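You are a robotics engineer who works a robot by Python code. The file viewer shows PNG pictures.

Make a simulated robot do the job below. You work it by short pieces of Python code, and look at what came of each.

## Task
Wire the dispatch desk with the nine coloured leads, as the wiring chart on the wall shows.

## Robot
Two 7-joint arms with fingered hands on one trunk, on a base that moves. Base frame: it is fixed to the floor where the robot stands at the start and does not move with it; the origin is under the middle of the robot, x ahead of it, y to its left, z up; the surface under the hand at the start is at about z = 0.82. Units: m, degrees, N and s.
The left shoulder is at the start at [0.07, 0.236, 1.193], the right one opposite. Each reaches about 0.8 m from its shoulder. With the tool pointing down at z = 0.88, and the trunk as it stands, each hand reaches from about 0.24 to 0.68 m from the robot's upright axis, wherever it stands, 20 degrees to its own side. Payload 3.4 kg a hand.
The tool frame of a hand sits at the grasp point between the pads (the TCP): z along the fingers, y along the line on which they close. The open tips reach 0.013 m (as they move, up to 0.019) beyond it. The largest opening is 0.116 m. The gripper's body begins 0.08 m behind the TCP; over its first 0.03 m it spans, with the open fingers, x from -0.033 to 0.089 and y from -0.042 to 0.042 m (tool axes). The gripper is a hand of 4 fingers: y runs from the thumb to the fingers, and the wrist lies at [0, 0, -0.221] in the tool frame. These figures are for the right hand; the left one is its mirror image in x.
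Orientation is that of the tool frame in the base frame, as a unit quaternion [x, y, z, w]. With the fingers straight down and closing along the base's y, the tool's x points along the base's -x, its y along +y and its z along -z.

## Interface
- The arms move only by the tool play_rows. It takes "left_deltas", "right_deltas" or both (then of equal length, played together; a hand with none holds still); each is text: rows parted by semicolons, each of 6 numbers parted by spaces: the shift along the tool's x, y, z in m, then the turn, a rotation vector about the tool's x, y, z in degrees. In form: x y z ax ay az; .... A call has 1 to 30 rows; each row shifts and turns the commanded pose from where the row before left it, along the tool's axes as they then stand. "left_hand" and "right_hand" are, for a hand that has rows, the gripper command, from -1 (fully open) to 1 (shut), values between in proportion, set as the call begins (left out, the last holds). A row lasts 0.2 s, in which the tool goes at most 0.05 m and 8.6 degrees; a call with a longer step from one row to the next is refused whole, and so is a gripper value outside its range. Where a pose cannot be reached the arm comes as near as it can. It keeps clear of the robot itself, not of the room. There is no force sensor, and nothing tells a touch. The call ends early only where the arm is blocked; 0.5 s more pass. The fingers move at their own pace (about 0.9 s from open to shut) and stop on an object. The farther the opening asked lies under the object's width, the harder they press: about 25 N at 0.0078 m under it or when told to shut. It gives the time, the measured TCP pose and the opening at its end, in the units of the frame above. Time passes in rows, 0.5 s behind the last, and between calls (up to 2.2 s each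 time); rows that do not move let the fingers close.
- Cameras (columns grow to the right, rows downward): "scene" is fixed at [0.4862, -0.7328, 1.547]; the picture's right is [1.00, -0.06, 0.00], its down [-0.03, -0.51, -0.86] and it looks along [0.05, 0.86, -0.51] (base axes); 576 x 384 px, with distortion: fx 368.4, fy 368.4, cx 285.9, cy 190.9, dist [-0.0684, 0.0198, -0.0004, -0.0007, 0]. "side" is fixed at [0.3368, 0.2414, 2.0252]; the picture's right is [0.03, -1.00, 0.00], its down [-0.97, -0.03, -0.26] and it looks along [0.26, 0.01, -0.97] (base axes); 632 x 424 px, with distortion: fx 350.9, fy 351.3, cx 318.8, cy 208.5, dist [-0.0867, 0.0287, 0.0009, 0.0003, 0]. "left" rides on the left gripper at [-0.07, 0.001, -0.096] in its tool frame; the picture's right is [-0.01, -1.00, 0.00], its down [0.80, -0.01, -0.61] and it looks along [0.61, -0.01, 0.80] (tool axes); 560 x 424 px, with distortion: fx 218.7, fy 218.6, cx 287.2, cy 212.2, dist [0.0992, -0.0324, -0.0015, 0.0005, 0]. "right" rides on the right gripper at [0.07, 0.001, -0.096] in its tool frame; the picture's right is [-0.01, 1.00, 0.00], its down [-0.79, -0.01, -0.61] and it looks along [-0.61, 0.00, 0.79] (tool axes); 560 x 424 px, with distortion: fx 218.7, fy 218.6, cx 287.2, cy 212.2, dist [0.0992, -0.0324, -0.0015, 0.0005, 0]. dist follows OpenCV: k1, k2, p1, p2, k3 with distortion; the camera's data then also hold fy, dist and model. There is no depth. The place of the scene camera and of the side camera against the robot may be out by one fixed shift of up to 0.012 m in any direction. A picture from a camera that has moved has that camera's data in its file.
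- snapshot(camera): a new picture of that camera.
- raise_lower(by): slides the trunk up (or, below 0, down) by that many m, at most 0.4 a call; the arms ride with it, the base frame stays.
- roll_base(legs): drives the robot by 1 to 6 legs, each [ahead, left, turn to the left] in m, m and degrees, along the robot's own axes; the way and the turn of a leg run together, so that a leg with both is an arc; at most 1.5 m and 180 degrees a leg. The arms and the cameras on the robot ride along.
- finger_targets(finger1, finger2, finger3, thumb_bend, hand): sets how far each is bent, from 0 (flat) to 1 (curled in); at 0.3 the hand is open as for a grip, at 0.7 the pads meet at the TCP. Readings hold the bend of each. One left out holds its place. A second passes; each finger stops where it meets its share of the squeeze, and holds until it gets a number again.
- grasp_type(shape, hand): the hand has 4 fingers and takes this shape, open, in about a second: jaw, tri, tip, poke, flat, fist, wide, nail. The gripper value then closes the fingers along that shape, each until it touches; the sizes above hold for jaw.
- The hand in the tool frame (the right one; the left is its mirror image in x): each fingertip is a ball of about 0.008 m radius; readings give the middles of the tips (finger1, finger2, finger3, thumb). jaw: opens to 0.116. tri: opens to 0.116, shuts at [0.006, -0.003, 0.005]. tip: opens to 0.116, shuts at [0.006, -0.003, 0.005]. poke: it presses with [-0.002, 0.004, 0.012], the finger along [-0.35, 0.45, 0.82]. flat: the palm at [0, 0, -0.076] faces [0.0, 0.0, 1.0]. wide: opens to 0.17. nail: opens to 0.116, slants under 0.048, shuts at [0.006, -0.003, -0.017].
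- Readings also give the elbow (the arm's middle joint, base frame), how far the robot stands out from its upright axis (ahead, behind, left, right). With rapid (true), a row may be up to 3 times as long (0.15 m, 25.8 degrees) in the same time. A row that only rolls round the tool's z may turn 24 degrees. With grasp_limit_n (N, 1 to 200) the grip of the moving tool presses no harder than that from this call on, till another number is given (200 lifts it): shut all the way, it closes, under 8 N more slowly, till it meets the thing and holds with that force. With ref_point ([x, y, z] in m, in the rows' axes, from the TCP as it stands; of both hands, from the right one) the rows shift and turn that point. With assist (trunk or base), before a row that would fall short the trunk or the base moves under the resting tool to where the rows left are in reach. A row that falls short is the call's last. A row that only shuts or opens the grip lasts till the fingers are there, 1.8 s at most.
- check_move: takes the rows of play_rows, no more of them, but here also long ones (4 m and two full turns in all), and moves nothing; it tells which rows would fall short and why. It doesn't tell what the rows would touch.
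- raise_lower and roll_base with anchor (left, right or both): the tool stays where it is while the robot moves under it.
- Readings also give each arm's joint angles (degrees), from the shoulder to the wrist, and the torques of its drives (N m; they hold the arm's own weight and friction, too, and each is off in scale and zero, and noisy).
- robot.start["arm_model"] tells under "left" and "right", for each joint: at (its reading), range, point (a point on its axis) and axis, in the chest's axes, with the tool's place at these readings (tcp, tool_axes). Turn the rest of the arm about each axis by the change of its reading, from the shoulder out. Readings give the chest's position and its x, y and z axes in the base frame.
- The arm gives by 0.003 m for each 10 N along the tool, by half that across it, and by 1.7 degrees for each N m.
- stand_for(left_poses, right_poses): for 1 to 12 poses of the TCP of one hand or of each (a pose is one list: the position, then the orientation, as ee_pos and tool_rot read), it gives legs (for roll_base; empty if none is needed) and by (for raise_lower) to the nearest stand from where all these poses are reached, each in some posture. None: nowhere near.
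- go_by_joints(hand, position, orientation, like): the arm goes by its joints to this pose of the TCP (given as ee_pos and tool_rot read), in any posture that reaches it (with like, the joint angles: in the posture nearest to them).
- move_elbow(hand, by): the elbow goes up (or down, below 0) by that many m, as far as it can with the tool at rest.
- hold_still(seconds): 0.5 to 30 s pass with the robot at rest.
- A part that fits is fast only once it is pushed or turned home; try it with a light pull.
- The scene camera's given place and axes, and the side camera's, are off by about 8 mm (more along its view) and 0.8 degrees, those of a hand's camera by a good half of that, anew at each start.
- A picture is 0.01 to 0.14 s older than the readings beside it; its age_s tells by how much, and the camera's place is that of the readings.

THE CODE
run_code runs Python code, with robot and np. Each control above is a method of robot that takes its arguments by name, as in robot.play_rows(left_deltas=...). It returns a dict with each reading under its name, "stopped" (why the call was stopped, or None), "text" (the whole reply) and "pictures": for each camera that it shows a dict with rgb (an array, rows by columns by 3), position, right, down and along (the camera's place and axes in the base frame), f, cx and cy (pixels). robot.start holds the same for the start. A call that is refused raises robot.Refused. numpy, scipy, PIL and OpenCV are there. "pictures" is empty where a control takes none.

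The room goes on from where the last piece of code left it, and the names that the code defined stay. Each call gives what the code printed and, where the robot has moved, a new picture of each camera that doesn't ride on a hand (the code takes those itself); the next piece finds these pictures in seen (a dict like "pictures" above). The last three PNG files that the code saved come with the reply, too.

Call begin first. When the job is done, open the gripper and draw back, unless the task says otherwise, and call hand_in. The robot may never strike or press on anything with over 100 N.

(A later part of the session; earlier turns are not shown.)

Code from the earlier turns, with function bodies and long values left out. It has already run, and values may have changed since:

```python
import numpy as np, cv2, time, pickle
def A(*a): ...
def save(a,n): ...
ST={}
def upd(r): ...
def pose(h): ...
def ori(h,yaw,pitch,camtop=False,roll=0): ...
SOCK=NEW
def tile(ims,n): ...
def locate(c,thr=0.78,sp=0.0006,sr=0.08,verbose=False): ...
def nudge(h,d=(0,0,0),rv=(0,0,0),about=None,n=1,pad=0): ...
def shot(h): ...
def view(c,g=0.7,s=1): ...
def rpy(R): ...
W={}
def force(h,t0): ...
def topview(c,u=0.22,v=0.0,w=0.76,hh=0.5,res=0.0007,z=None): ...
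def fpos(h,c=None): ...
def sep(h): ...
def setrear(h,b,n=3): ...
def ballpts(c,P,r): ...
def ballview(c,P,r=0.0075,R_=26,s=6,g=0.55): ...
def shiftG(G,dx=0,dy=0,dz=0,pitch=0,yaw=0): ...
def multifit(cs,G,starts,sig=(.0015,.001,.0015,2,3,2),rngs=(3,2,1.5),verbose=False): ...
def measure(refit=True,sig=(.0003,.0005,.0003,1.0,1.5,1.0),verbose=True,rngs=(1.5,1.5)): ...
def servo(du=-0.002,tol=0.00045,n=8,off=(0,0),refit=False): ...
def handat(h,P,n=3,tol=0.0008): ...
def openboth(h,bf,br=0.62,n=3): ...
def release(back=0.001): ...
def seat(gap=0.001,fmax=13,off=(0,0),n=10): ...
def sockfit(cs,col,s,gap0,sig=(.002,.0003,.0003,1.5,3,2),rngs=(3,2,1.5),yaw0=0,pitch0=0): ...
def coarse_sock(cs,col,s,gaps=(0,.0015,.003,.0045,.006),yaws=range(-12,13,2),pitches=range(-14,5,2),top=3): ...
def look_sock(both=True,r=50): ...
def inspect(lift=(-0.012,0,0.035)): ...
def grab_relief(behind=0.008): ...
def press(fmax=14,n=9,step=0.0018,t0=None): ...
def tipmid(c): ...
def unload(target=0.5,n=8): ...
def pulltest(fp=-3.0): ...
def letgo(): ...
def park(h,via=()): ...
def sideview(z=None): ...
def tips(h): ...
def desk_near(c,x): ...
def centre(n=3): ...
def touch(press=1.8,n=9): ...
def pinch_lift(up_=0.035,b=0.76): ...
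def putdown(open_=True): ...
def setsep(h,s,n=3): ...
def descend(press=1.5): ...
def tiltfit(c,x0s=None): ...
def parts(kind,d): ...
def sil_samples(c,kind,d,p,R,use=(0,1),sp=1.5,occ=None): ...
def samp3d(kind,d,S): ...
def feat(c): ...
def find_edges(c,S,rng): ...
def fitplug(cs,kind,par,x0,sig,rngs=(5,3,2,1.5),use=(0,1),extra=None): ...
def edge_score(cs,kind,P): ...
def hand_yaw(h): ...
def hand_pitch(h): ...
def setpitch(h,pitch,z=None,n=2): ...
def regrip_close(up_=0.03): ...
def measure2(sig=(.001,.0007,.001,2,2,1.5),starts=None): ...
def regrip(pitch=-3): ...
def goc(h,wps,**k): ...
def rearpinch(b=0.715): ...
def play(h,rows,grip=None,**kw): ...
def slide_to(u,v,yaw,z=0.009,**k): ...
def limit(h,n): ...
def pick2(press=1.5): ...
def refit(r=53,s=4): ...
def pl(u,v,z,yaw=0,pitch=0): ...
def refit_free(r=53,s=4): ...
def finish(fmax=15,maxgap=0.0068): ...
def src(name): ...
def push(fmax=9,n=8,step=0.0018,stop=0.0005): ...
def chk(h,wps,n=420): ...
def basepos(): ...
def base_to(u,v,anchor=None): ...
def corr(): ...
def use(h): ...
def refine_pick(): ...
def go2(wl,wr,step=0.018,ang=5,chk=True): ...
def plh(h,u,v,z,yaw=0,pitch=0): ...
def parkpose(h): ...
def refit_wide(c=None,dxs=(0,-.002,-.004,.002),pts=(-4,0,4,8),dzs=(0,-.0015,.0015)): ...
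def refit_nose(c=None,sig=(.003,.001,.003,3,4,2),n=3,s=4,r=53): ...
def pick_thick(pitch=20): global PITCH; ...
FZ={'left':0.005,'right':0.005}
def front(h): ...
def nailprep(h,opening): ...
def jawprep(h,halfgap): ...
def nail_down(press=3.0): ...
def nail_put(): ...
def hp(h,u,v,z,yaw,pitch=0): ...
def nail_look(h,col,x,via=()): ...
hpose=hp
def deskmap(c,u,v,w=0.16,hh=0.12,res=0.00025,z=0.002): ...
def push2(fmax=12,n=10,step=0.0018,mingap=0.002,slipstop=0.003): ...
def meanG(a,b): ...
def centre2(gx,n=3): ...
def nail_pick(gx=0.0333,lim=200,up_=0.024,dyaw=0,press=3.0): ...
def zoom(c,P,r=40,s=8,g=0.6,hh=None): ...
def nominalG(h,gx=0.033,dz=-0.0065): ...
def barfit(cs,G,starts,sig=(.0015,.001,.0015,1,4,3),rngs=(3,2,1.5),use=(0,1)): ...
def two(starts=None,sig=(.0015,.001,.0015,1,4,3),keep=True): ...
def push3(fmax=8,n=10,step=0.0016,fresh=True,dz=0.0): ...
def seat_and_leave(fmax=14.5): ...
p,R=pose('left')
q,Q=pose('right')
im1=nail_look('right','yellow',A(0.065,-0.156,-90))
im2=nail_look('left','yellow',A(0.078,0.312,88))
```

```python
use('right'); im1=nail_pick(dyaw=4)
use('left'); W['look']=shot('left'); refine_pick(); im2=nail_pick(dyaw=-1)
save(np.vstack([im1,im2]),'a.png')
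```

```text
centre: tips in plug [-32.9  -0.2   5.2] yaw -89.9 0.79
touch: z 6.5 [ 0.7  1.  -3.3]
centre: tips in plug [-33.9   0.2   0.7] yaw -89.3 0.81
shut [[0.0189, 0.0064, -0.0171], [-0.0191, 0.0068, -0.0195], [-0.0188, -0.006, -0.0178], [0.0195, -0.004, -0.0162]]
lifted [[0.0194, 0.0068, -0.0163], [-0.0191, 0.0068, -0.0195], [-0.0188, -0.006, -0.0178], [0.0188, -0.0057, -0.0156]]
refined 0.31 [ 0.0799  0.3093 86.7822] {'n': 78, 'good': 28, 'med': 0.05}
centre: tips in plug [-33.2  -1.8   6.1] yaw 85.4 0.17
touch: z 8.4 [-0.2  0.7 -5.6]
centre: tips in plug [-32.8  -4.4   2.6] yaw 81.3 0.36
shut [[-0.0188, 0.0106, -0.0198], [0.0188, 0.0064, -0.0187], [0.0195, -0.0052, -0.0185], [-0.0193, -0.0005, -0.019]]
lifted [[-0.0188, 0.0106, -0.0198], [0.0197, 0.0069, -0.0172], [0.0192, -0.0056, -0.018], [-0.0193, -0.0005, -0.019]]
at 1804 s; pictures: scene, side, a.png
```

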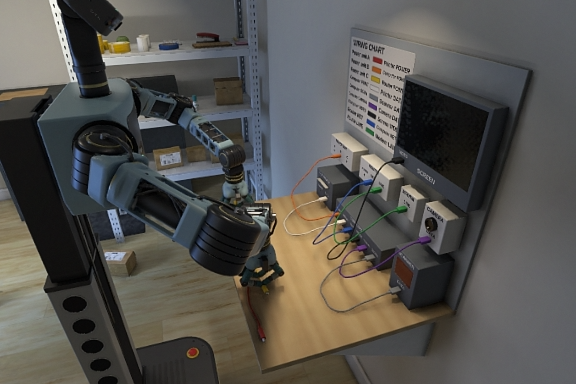

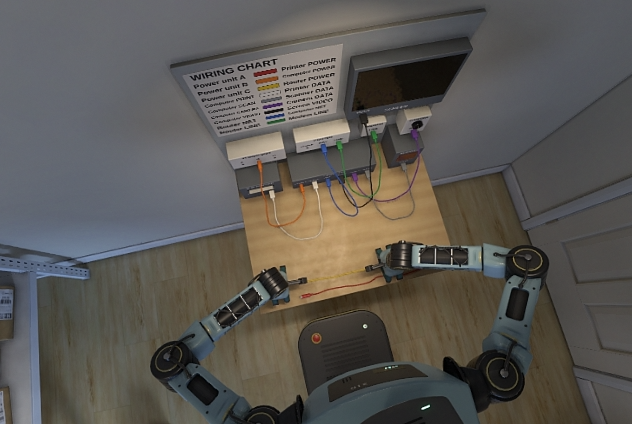

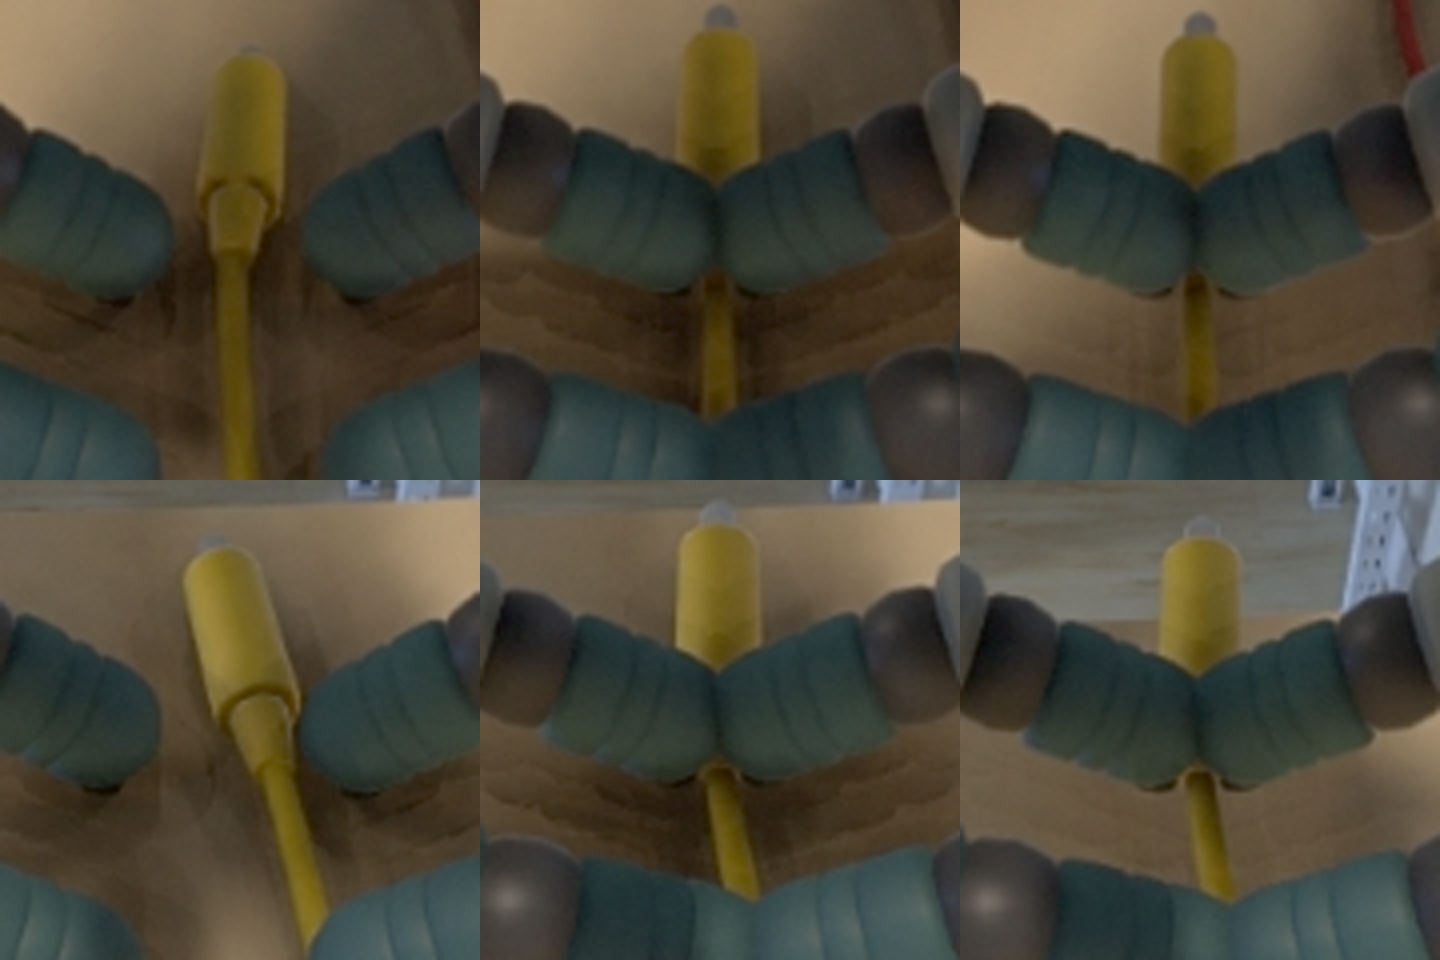

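```python
for h in('left','right'): use(h); W['G']=shiftG(nominalG(h,gx=0.036,dz=-0.0055),pitch=-7)
go2([hpose('left',0.085,0.26,0.90,85),hpose('left',0.10,0.22,1.0,55)],[hpose('right',0.07,-0.115,0.90,-85),hpose('right',0.10,-0.07,1.0,-45)])
print(ST['left_fingertips'],ST['right_fingertips']); ims=[view(shot('left')),view(shot('right'))]
base_to(-0.2,0.15)
go2([hpose('left',0.24,0.30,1.06,20),hpose('left',0.30,0.27,1.07,-25,5)],[hpose('right',0.23,0.05,1.04,-10),hpose('right',0.33,0.078,1.04,0)])
ims+=[view(shot('left')),view(shot('right'))]; save(tile(ims,2),'a.png')
```

```text
[[-0.0188, 0.0106, -0.0198], [0.0197, 0.0069, -0.0172], [0.0192, -0.0056, -0.018], [-0.0193, -0.0005, -0.019]] [[0.0194, 0.0068, -0.0163], [-0.0191, 0.0068, -0.0195], [-0.0184, -0.006, -0.0181], [0.0188, -0.0057, -0.0156]]
base [-0.2046  0.1456  0.4   ]
at 1818 s; pictures: scene, side, a.png
```

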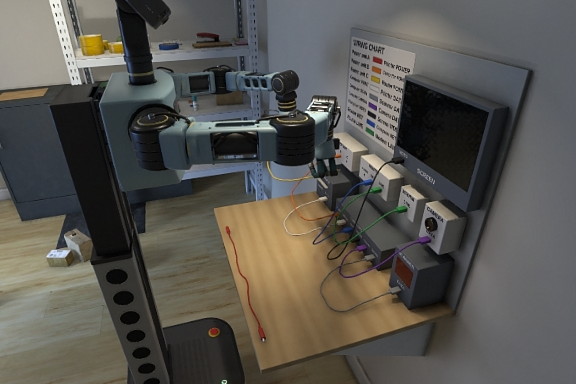

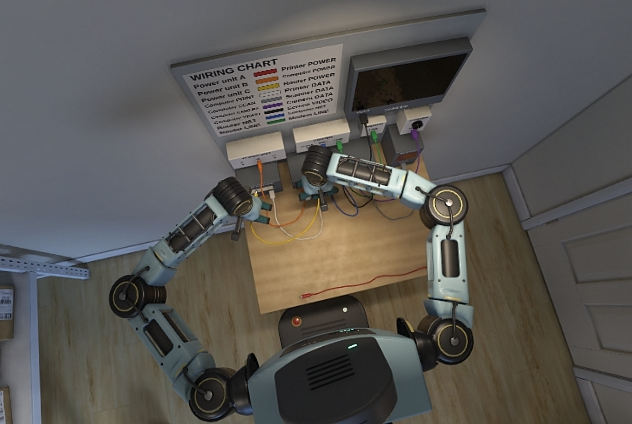

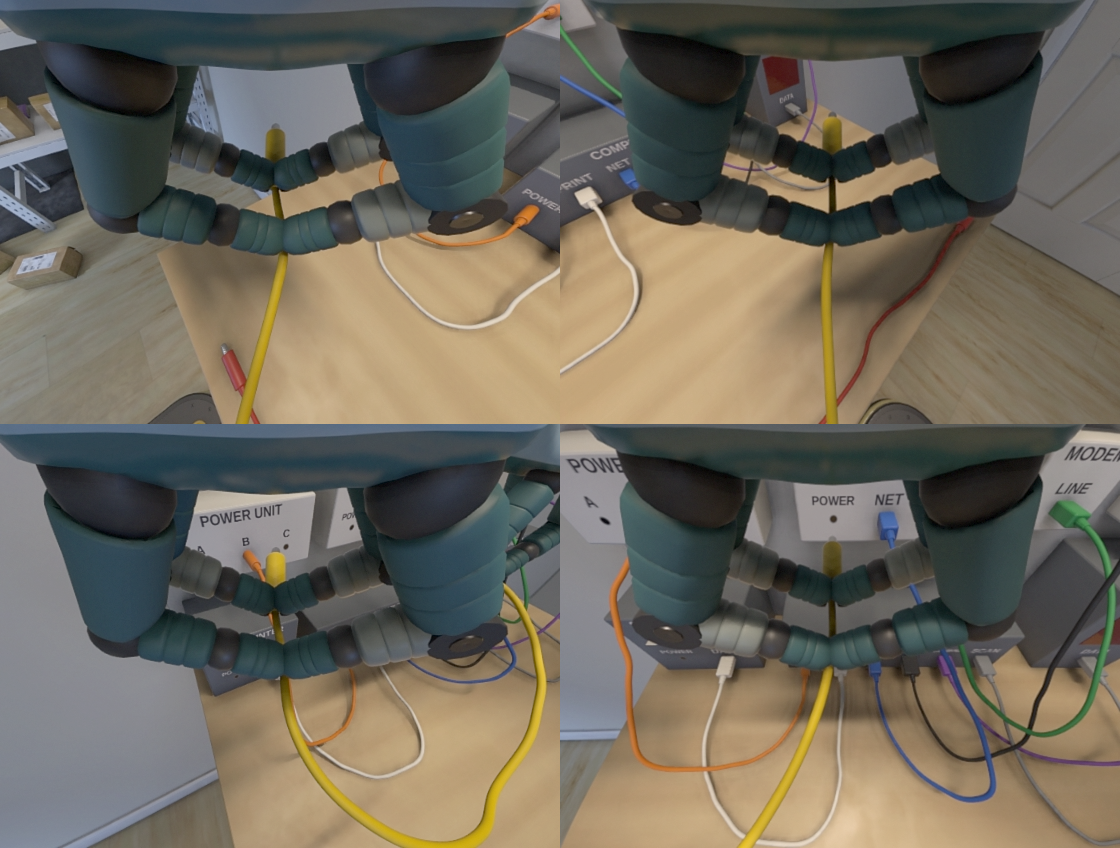

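```python
use('right'); h='right'; W['s']='rpow'; S=SOCK['rpow']
go2([hpose('left',0.362,0.222,1.05,-72,18)],[hpose('right',0.34,0.078,1.05,0)],step=0.012)
im=two(starts=[dict(dz=dz,pitch=pt,dx=dx) for dz in(0,-.002) for pt in(0,-5,4) for dx in(0,-.002)]); a,b=W['ab']; save(np.hstack([view(a),view(b)]),'b.png'); save(im,'a.png')
```

```text
two 0.94 tip [-76.1  -2.3  39.7] gap 84.6 yaw,pitch [ -0.3 -11.6] tips in plug [-36.6   0.2   6.2] 103/109 4 1 rel [-0.1 -0.  -0.1]
at 1821 s; pictures: scene, side, b.png, a.png
```

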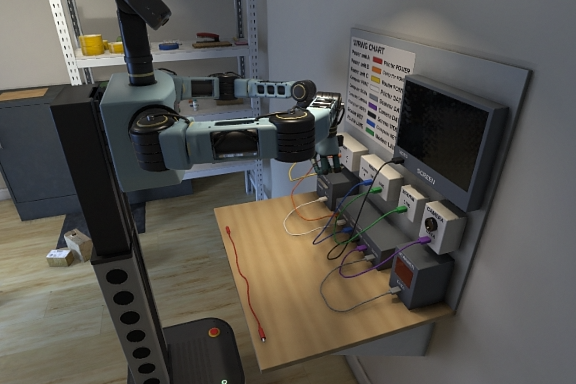

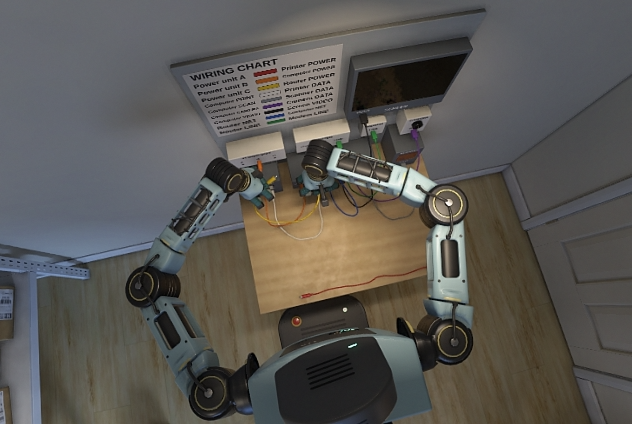

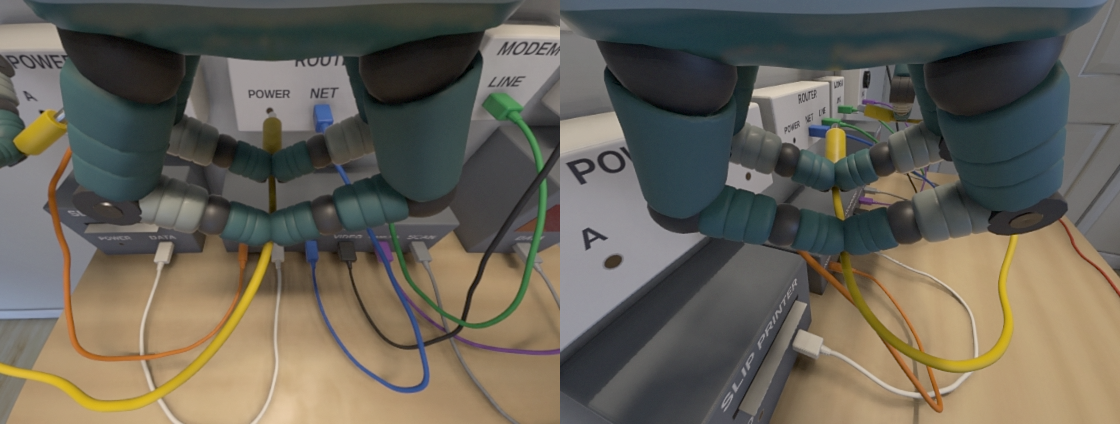

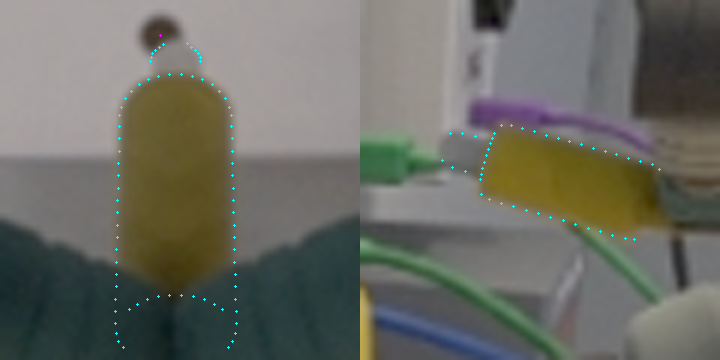

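```python
code='''
def servo_pos(du=-0.003,tol=0.00045,n=10):
    W['t0']=None; log=[]
    for i in range(n):
        m=measure(refit=False,verbose=False); e=A(du,0,0)-m['tip']; log.append((m['tip']*1e3).round(1).tolist())
        if np.abs(e[1:]).max()<tol and abs(e[0])<0.0012: break
        if np.abs(e[1:]).max()>0.002 and e[0]>0.003: e[0]-=0.002
        nudge(W['h'],e*(0.92 if np.abs(e).max()>0.002 else 0.7),pad=1,n=int(np.linalg.norm(e)/0.008)+1)
    print('servo',log); return measure()
def push4(fmax=8,n=10,step=0.0014,fresh=True):
    "nose first, then bring the pinch onto the socket's axis"
    h=W['h']; S=SOCK[W['s']]; ims=[]
    if fresh:
        W['t0']=A(ST[h+'_joint torques']); m=measure(refit=False,verbose=False); W['ref']=fpos(h,m['c'])-A(0,m['tip'][1],m['tip'][2]); W['g0']=(m['gap'],W['ref'][0])
        W['lift']=m['R'][:,0]*0.0455*A(0,1,1); W['depth']=m['tip'][0]
    for i in range(n):
        k=float(np.clip((W['depth']-0.0003)/0.0028,0,1)); d=fpos(h,locate(shot(h)))-W['ref']-k*W['lift']
        e=-0.7*d*(np.abs(d)>0.0005); st=step*(0.6 if np.abs(d[1:]).max()>0.0015 else 1)
        nudge(h,(st,e[1],e[2]),pad=1); F=force(h,W['t0'])
        ims.append(cv2.resize(two(starts=[dict(),dict(pitch=3),dict(dx=-0.0015,pitch=-3)],sig=(.001,.0007,.0007,1,3,3)),(480,240))); t=W['tw']; W['depth']=t['tip'][0]
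        P=fpos(h,W['ab'][0]); d=P-W['ref']; print('     hand gap %.1f off'%((W['g0'][0]-(P[0]-W['g0'][1]))*1e3),(d[1:]*1e3).round(1),'k %.1f'%k,'F',F.round(1),'sep %.1f'%(sep(h)*1e3))
        if F[0]>fmax or t['gap']<0.0003 or np.abs(rpy(t['R'])[:2]).max()>11 or np.abs(t['tip'][1:]).max()>0.002: break
    return tile(ims,3) if len(ims)>3 else np.hstack(ims)
'''
open('lib55.py','w').write(code); exec(code)
pt=-6.6
go2([hpose('left',0.375,0.215,1.045,-62,12),None],[pl(S[0]-0.05,S[1],S[2]+0.012,0,pt),pl(S[0]-0.02,S[1],S[2]-0.001,0,pt)],step=0.01)
print('hand pitch',hand_pitch(h)); im0=two(starts=[dict()],sig=(.0007,.0007,.0007,1,2,2))
m=servo_pos(); im=two(starts=[dict()],sig=(.0007,.0007,.0007,1,2,2),keep=False); save(np.vstack([im0,im]),'a.png'); a,b=W['ab']; save(np.hstack([view(a),view(b)]),'b.png')
```

```text
hand pitch -5.034646908459794
two 0.91 tip [-11.   -1.2  -0.7] gap 19.6 yaw,pitch [-0.8 -6.6] tips in plug [-36.8  -0.    6.3] 44/59 1 1 rel [-0. -0.  0.]
servo [[-11.0, -1.2, -0.7], [-5.6, -0.1, -0.1], [-2.2, -1.7, -1.0], [-1.5, -0.4, -0.7], [-2.4, 0.4, -0.5], [-3.4, 0.2, -0.4]]
tip [-3.3  0.2 -0.4] gap 11.9 ypr [-0.9 -6.6 -0.5] dG [ 0.1  0.  -0.   0.  -0.  -0.1] 43/43 1 
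two 0.94 tip [-3.   0.2 -0.7] gap 11.6 yaw,pitch [-1.  -6.4] tips in plug [-37.1  -0.2   6.5] 51/58 1 1 rel [-0.   0.  -0.1]
at 1828 s; pictures: scene, side, a.png, b.png
```

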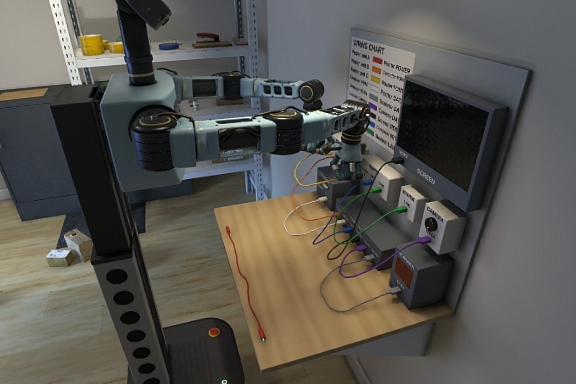

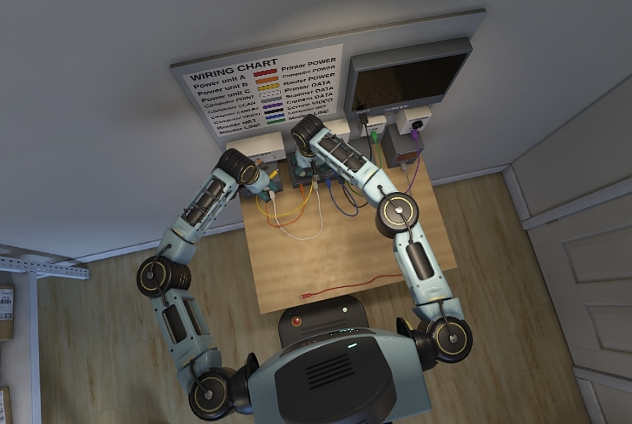

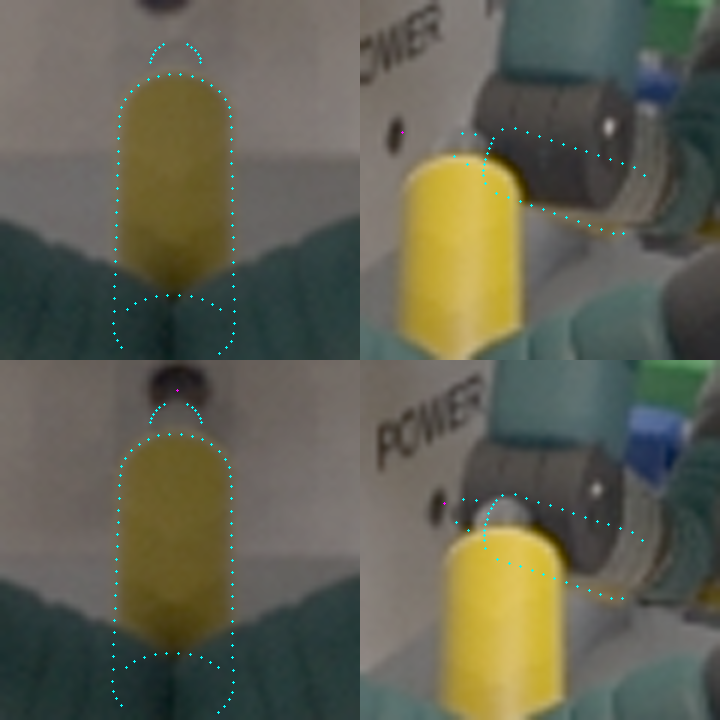

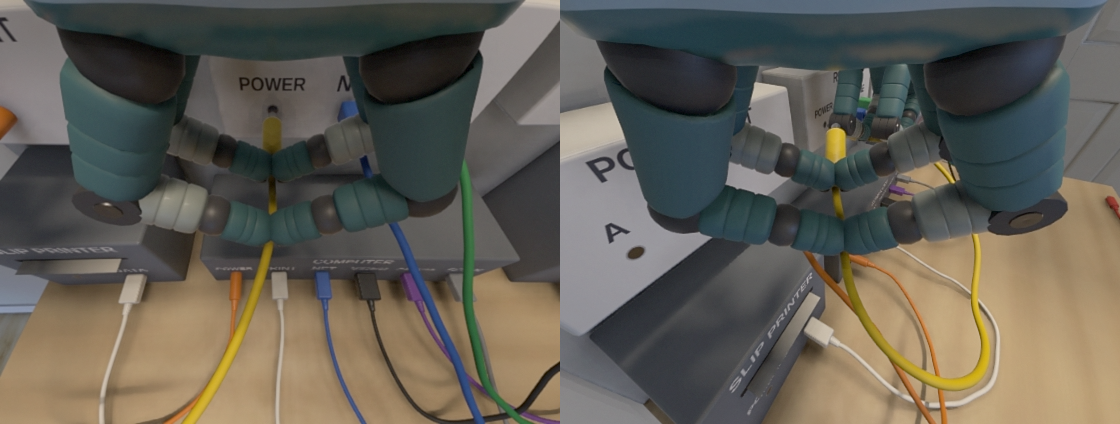

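```python
go2([hpose('left',0.372,0.222,1.032,-76,12)],[None],step=0.01)
p,R=pose(h); chk(h,[(p+A(0.02,0,0.005),R)]); print(ST['right_joint angles'])
m=servo_pos(du=-0.0025); im=two(starts=[dict()],sig=(.0007,.0007,.0007,1,2,2)); save(im,'b.png')
if np.abs(W['tw']['tip'][1:]).max()<0.0009: save(push4(fmax=9,n=12),'a.png')
```

```text
right right hand would fall short: row 1 (row 1: the arm is stretched; short by 0.009 m and 0.0 degrees; no clear posture reaches the last pose from here; it does with the base 0.1 m ahead and 0.0 to the left; it does with the tool turned by [13.0, -8.0, -1.0] degrees about the base axes; with assist the robot looks for a place from which the rows are in reach)
right fingertips at the last pose, as now bent (base frame): [
[87.3, 1.5, -94.8, 35.9, 94.7, -89.3, -55.5]
servo [[-3.5, 0.5, -0.4], [-2.4, 0.9, -0.2], [-2.5, -0.5, -0.0], [-2.5, -0.4, 0.0]]
tip [-2.5 -0.4  0.1] gap 11.1 ypr [-0.9 -6.6 -0.6] dG [ 0.1  0.   0.   0.  -0.1 -0.1] 43/43 1 
two 0.94 tip [-2.7 -0.5  0.1] gap 11.3 yaw,pitch [-1.1 -6.6] tips in plug [-36.7  -0.2   6.2] 82/87 1 1 rel [-0.1 -0.1  0.1]
two 0.94 tip [-1.   0.7  0.3] gap 9.6 yaw,pitch [-1.3 -6.1] tips in plug [-36.9  -0.2   6. ] 80/85 1 1 rel [-0.1 -0.1  0.1]
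     hand gap 9.8 off [0.8 0.4] k 0.0 F [-0.2 -0.2 -0.2] sep 12.9
two 0.86 tip [ 0.3 -0.1 -0.5] gap 8.3 yaw,pitch [-2.1 -4.7] tips in plug [-37.1  -0.4   6.3] 69/83 1 1 rel [-0. -0.  0.]
     hand gap 8.6 off [0.5 1. ] k 0.0 F [ 0.2  0.4 -0.3] sep 11.9
two 0.91 tip [ 1.2 -0.2 -0.6] gap 7.5 yaw,pitch [-1.8 -5.4] tips in plug [-37.1  -0.4   6.3] 80/84 1 1 rel [-0.1 -0.1  0. ]
     hand gap 7.9 off [0.1 0.4] k 0.0 F [ 1.9 -0.1 -0.6] sep 12.1
two 0.93 tip [ 2.7 -0.2 -0.5] gap 6.0 yaw,pitch [-1.9 -4.3] tips in plug [-37.4  -0.4   6.5] 68/82 1 1 rel [ 0.  -0.   0.1]
     hand gap 6.6 off [0.3 1.5] k 0.3 F [ 4.  -0.   0.6] sep 12.1
two 0.95 tip [ 3.3 -0.2 -0.4] gap 5.4 yaw,pitch [-1.6 -2.7] tips in plug [-36.9  -0.3   5.9] 68/81 1 1 rel [-0.3 -0.2  0. ]
     hand gap 5.4 off [0.  2.4] k 0.8 F [ 4.1 -0.4  2.1] sep 12.1
two 0.93 tip [ 3.6 -0.2 -0.3] gap 5.1 yaw,pitch [-0.7 -0.3] tips in plug [-37.6  -0.2   6.2] 72/78 1 1 rel [-0.   0.  -0.1]
     hand gap 5.6 off [-0.5  4.7] k 1.0 F [ 4.4 -0.4  2.5] sep 12.1
two 0.92 tip [ 3.8 -0.3 -0.3] gap 4.9 yaw,pitch [-0.5  0.6] tips in plug [-37.8  -0.3   6.2] 65/76 1 1 rel [-0.1 -0.  -0.1]
     hand gap 5.5 off [-0.9  5.3] k 1.0 F [ 7.4 -0.6  0.8] sep 12.1
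two 0.91 tip [ 5.4 -0.3 -0.6] gap 3.3 yaw,pitch [-0.6  0.6] tips in plug [-37.5  -0.4   5.9] 60/76 1 1 rel [-0.1 -0.1  0.1]
     hand gap 3.6 off [-1.   4.8] k 1.0 F [10.6 -0.1  1.2] sep 12.1
at 1837 s; pictures: scene, side, b.png, a.png
```

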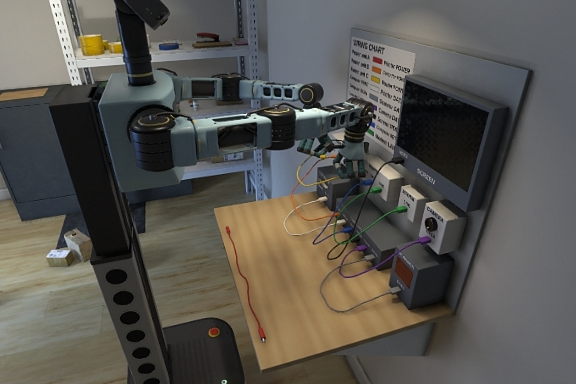

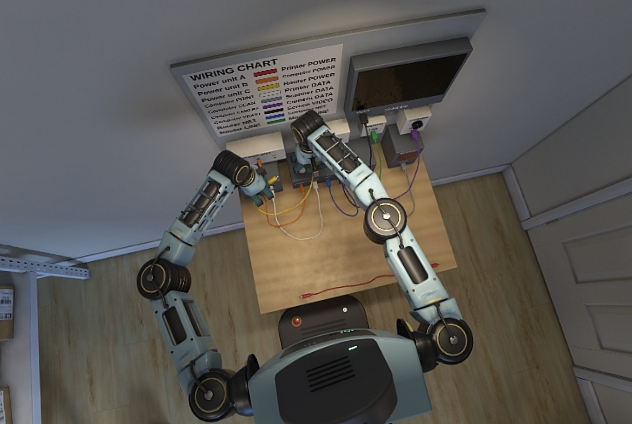

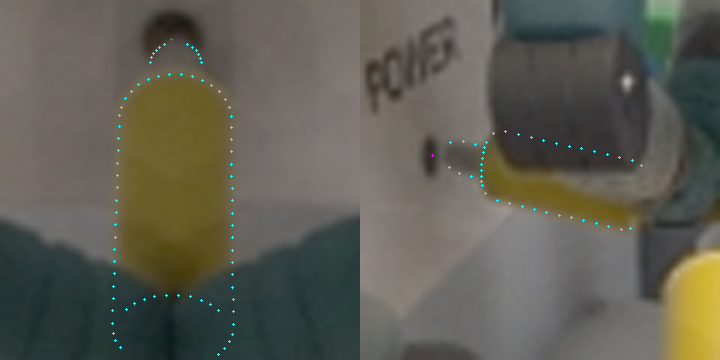

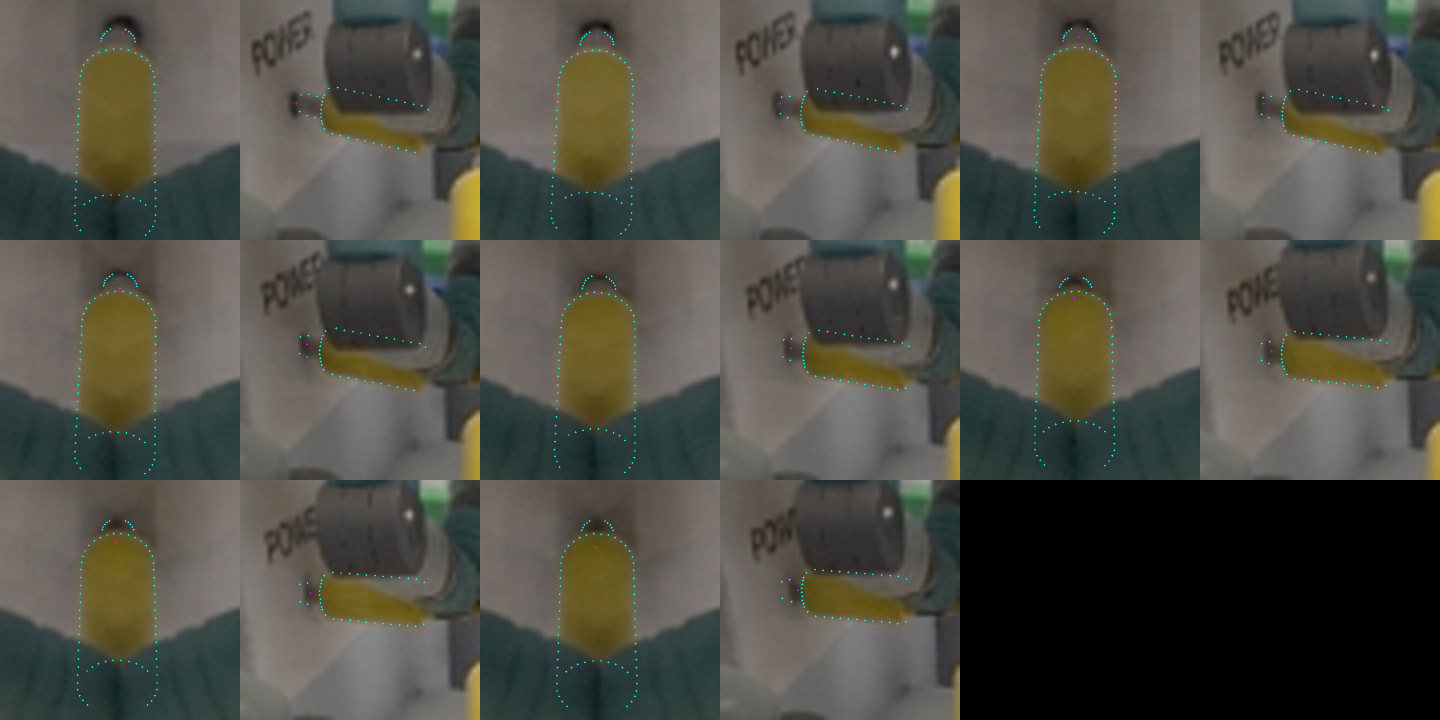

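```python
print(ST['right_joint angles']); unload(3)
P=fpos(h)-A(0,0,0.006); nudge(h,(0,0,0),(0,-4.5,0),about=P,n=3,pad=1); print('pitch',hand_pitch(h),ST['right_joint angles'],force(h,W['t0']).round(1))
im=two(starts=[dict(),dict(pitch=3),dict(pitch=5)],sig=(.001,.0007,.0007,1,3,3))
p,R=pose(h)
for d in(0.008,0.012,0.016): chk(h,[(p+A(d,0,0),R)],120)
save(im,'a.png')
```

```text
[87.1, -4.9, -94.3, 22.7, 94.5, -90.6, -62.3]
pitch -0.8967960807848584 [88.1, 5.5, -94.8, 43.4, 92.1, -86.1, -51.8] [-3.  -0.   1.3]
two 0.89 tip [ 5.1 -0.2 -0.6] gap 3.5 yaw,pitch [1.5 0.4] tips in plug [-37.4  -0.6   6.2] 55/76 1 1 rel [-0.1 -0.  -0. ]
right OK
right OK
right OK
at 1839 s; pictures: scene, side, a.png
```

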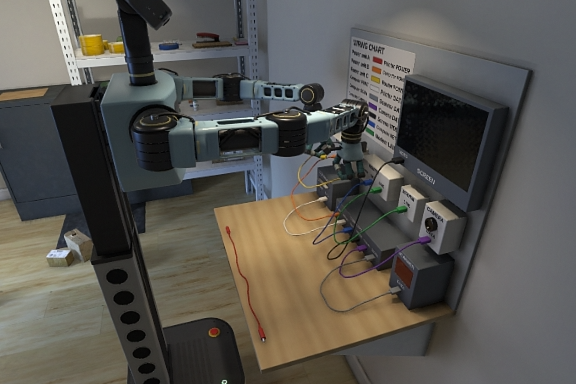

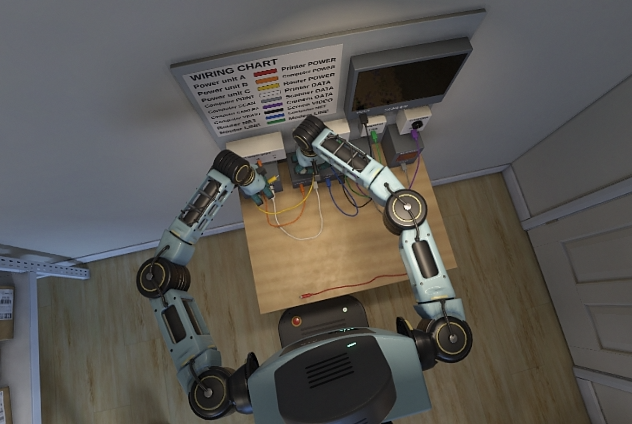

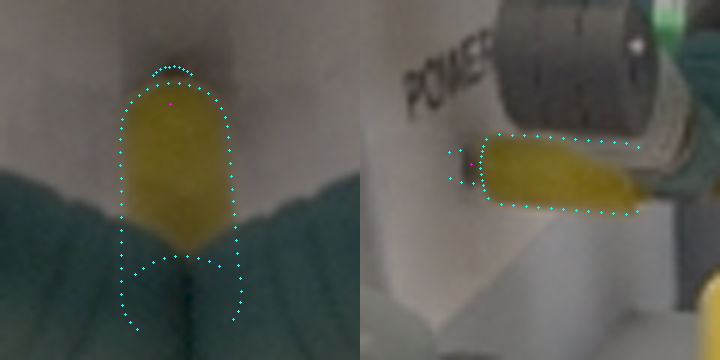

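```python
nudge(h,(0.001,0,0),pad=1); W['t0']=A(ST['right_joint torques'])
save(push4(fmax=19,n=10,fresh=False),'a.png')
```

```text
two 0.93 tip [ 4.9 -0.3 -0.5] gap 3.8 yaw,pitch [0.4 1.2] tips in plug [-38.   -0.6   6.3] 61/74 1 1 rel [ 0.  0. -0.]
     hand gap 4.5 off [-1.9  5.8] k 1.0 F [ 1.4  0.6 -0.7] sep 12.1
two 0.93 tip [ 5.1 -0.3 -0.4] gap 3.6 yaw,pitch [-0.5  0.2] tips in plug [-38.2  -0.6   6.5] 59/75 1 1 rel [ 0.  0. -0.]
     hand gap 4.6 off [-1.1  5.2] k 1.0 F [ 7.4  0.6 -1.3] sep 12.1
two 0.96 tip [ 6.2 -0.3 -0.6] gap 2.5 yaw,pitch [-2.2  0.3] tips in plug [-37.5  -0.5   6.4] 56/70 1 1 rel [-0.1 -0.1  0.1]
     hand gap 2.8 off [0.4 4.9] k 1.0 F [ 9.4 -0.   0.9] sep 12.1
two 0.94 tip [ 9.4 -0.3 -0.7] gap -0.7 yaw,pitch [-1.6  0.6] tips in plug [-38.4  -0.6   6.6] 55/71 1 1 rel [ 0.2  0.1 -0. ]
     hand gap 0.5 off [-0.3  5.4] k 1.0 F [ 4.9 -0.3  0.9] sep 12.1
at 1843 s; pictures: scene, side, a.png
```

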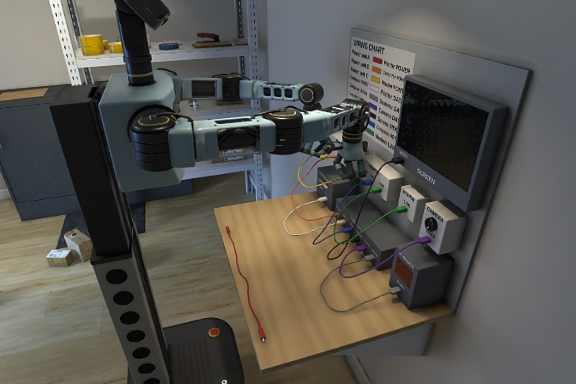

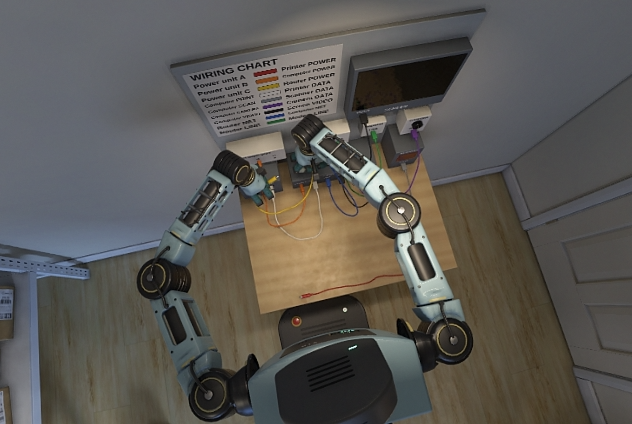

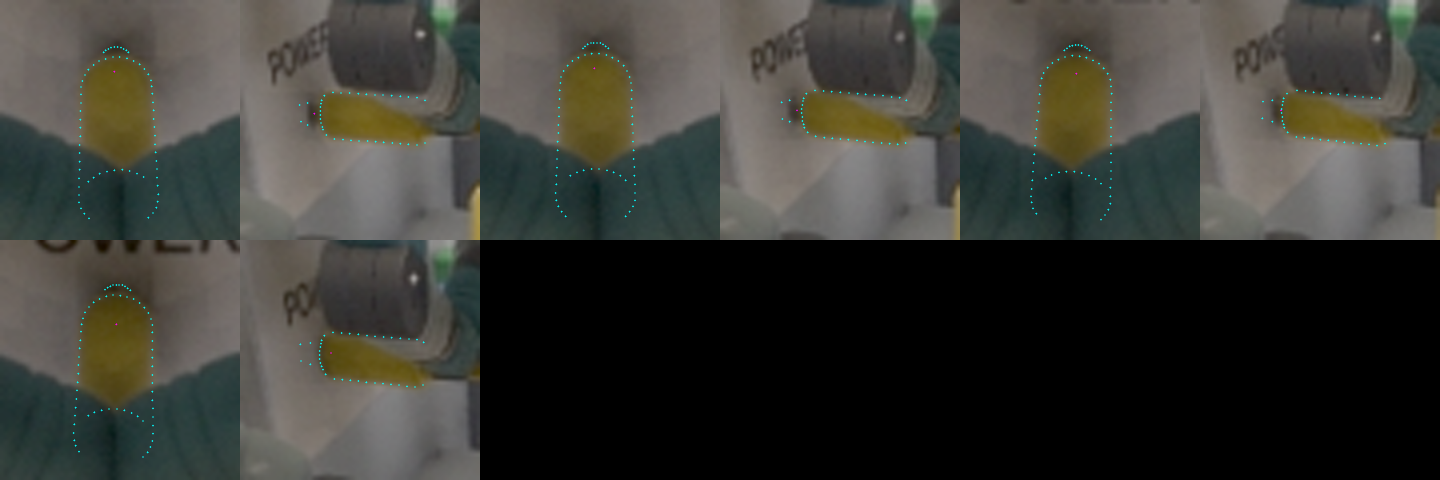

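```python
save(seat_and_leave(fmax=13),'a.png'); print(ST['left_fingertips'])
```

```text
seat u -37.6 F 4.9
  seat u -37.0 F 8.4
  seat u -37.0 F 9.9
  seat u -36.9 F 15.8
pull: u -36.6 -> -36.8 at F -6.2
pressed again: u -36.1 F 13.3
own view: gap -0.7 [ 0.  -0.5 -0.4] {'n': 62, 'good': 56, 'med': 0.23}
two views: gap -0.9 [ 0.  -0.1 -0.4] {'n': 105, 'good': 99, 'med': 0.12}
[[-0.019, 0.0099, -0.0187], [0.0197, 0.0069, -0.0172], [0.0192, -0.0056, -0.018], [-0.0193, -0.0005, -0.019]]
at 1856 s; pictures: scene, side, a.png
```

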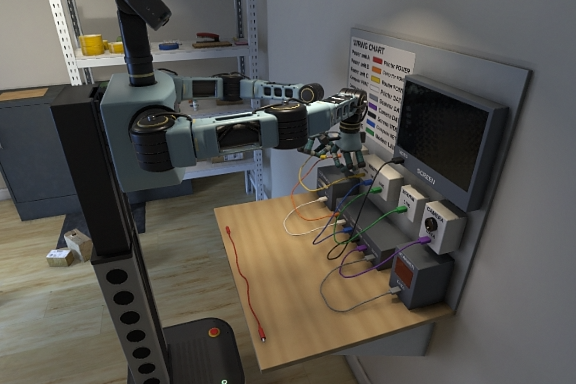

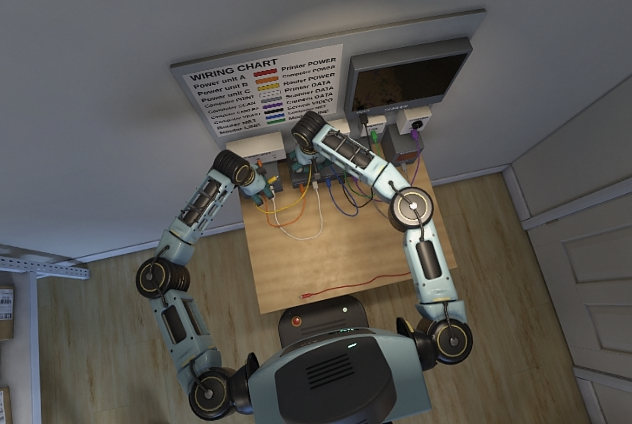

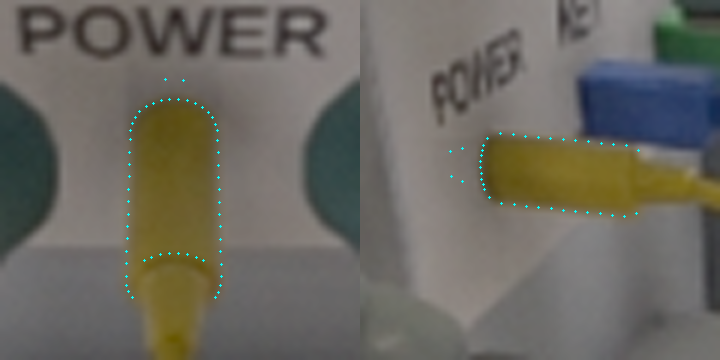

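```python
o='right'; p,R=pose(o)
go2([hpose('left',0.33,0.23,1.06,-45,5),hpose('left',0.30,0.22,1.06,-10,0)],[(p+A(-0.06,-0.005,0.012),R),(A(0.27,0.02,1.05),ori(o,30,10))],step=0.015)
base_to(-0.172,0.15)
use('left'); h='left'; W['s']='C'; S=SOCK['C']
upd(robot.grasp_type(shape='jaw',hand=o)); play(o,[np.zeros(6)],grip=-0.2); FZ[o]=0.005
go2([hpose('left',0.335,0.195,1.05,0,0)],[(A(0.35,0.05,1.045),ori(o,82,25))],step=0.012)
im=two(starts=[dict(dz=dz,pitch=pt,dx=dx) for dz in(0,-.002) for pt in(0,-5,4) for dx in(0,-.002)]); a,b=W['ab']; save(np.hstack([view(a),view(b)]),'b.png'); save(im,'a.png')
```

```text
base [-0.1687  0.1509  0.    ]
two 0.95 tip [-74.3  10.6  36.7] gap 82.9 yaw,pitch [ -1.6 -10.2] tips in plug [-33.3   0.1   6.6] 92/98 2 1 rel [-0.  0. -0.]
at 1869 s; pictures: scene, side, b.png, a.png
```

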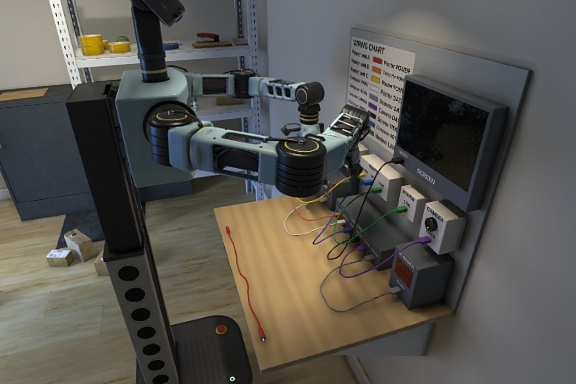

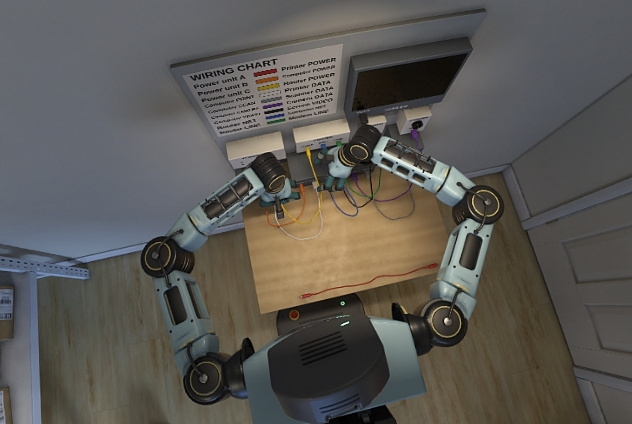

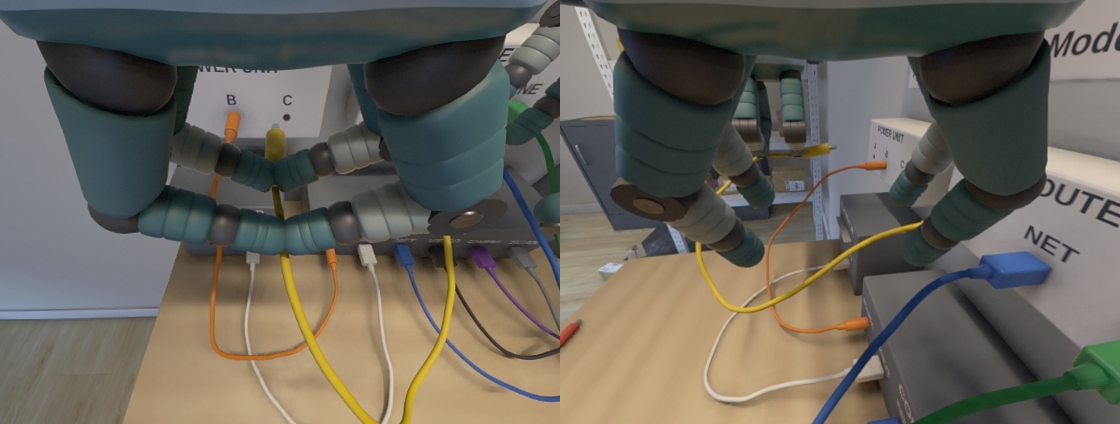

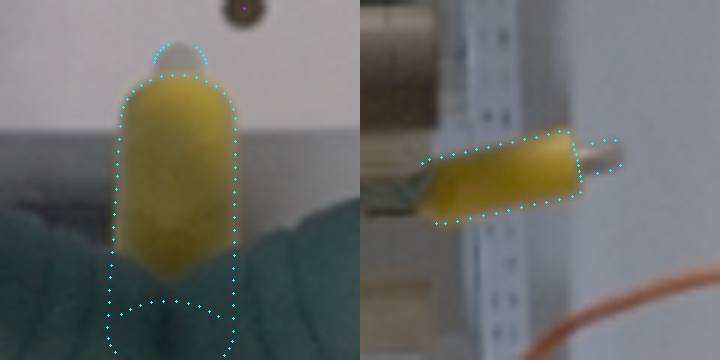

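```python
pt=-6.2; GRIPX=0.034
go2([pl(S[0]-0.05,S[1],S[2]+0.012,0,pt),pl(S[0]-0.02,S[1],S[2]-0.001,0,pt)],[(A(0.36,0.05,1.04),ori(o,78,25)),None],step=0.01)
p,R=pose(h); chk(h,[(p+A(0.032,0,0.005),R)],150)
im0=two(starts=[dict()],sig=(.0007,.0007,.0007,1,2,2))
m=servo_pos(du=-0.0025); im=two(starts=[dict()],sig=(.0007,.0007,.0007,1,2,2)); save(np.vstack([im0,im]),'b.png')
if np.abs(W['tw']['tip'][1:]).max()<0.0009: save(push4(fmax=12,n=12),'a.png')
```

```text
left OK
two 0.97 tip [-11.3   1.4   0.5] gap 20.0 yaw,pitch [-0.  -5.6] tips in plug [-33.5   0.2   6.5] 77/77 1 1 rel [0.2 0.  0.3]
servo [[-11.3, 1.4, 0.5], [-3.2, -0.7, 0.1], [-2.6, 0.5, 0.7], [-2.4, 0.9, -0.9], [-3.5, -0.5, -0.0], [-2.2, -0.3, 0.0]]
tip [-2.1 -0.3 -0. ] gap 10.8 ypr [ 0.  -5.6 -0.1] dG [ 0.  -0.1 -0.  -0.   0.1  0.1] 37/38 1 
two 0.96 tip [-2.  -0.2 -0.1] gap 10.7 yaw,pitch [ 0.2 -5.5] tips in plug [-33.7   0.4   6.5] 65/70 1 1 rel [0.  0.  0.1]
two 0.95 tip [-0.3  0.1 -0.2] gap 9.0 yaw,pitch [ 1.  -4.4] tips in plug [-34.1   0.6   6.4] 67/70 1 1 rel [-0.1  0.   0. ]
     hand gap 9.3 off [-0.3  0.4] k 0.0 F [ 0.9 -0.8 -0.7] sep 12.5
two 0.96 tip [ 0.3  0.  -0.3] gap 8.3 yaw,pitch [ 0.9 -5.1] tips in plug [-34.    0.6   6.4] 65/69 1 1 rel [-0.   0.   0.1]
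     hand gap 8.6 off [-0.2 -0.1] k 0.0 F [ 1.3 -0.4 -2.3] sep 12.5
two 0.91 tip [ 1.2 -0.2  0.2] gap 7.4 yaw,pitch [ 0.3 -5.9] tips in plug [-33.2   0.3   6.2] 52/60 1 2 rel [-0.  0.  0.]
     hand gap 6.9 off [-0.3 -0.4] k 0.0 F [ 3.5 -1.3 -1. ] sep 12.5
two 0.92 tip [ 1.4 -0.2  0.2] gap 7.2 yaw,pitch [ 1.2 -5.2] tips in plug [-33.8   0.4   6.5] 59/67 1 2 rel [-0.  -0.  -0.1]
     hand gap 7.3 off [-0.9  0.3] k 0.3 F [ 4.6 -2.1  0. ] sep 12.5
two 0.96 tip [ 2.4 -0.   0. ] gap 6.3 yaw,pitch [ 1.  -4.1] tips in plug [-34.3   0.5   6.7] 56/70 1 1 rel [ 0.1 -0.   0. ]
     hand gap 6.8 off [-0.5  1.2] k 0.4 F [ 6.2 -1.6  1.8] sep 12.5
two 0.93 tip [ 3.8  0.1 -0.1] gap 4.9 yaw,pitch [ 0.5 -1.3] tips in plug [-34.2   0.7   6.7] 61/70 1 1 rel [0.1 0.1 0.2]
     hand gap 5.0 off [0.1 3.3] k 0.7 F [ 5.8 -0.7  3.2] sep 12.1
two 0.90 tip [ 4.1  0.1 -0.1] gap 4.6 yaw,pitch [ 0.7 -1. ] tips in plug [-34.1   0.8   6.5] 57/67 1 1 rel [0.  0.1 0.3]
     hand gap 4.7 off [0.2 3.2] k 1.0 F [11.5 -2.4 -0.2] sep 12.1
two 0.93 tip [ 4.9  0.1 -0. ] gap 3.8 yaw,pitch [-0.  -0.2] tips in plug [-33.8   0.9   6.6] 55/65 1 1 rel [0.1 0.1 0.3]
     hand gap 3.5 off [0.9 4. ] k 1.0 F [13.9 -3.1  0.8] sep 12.2
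at 1880 s; pictures: scene, side, b.png, a.png
```

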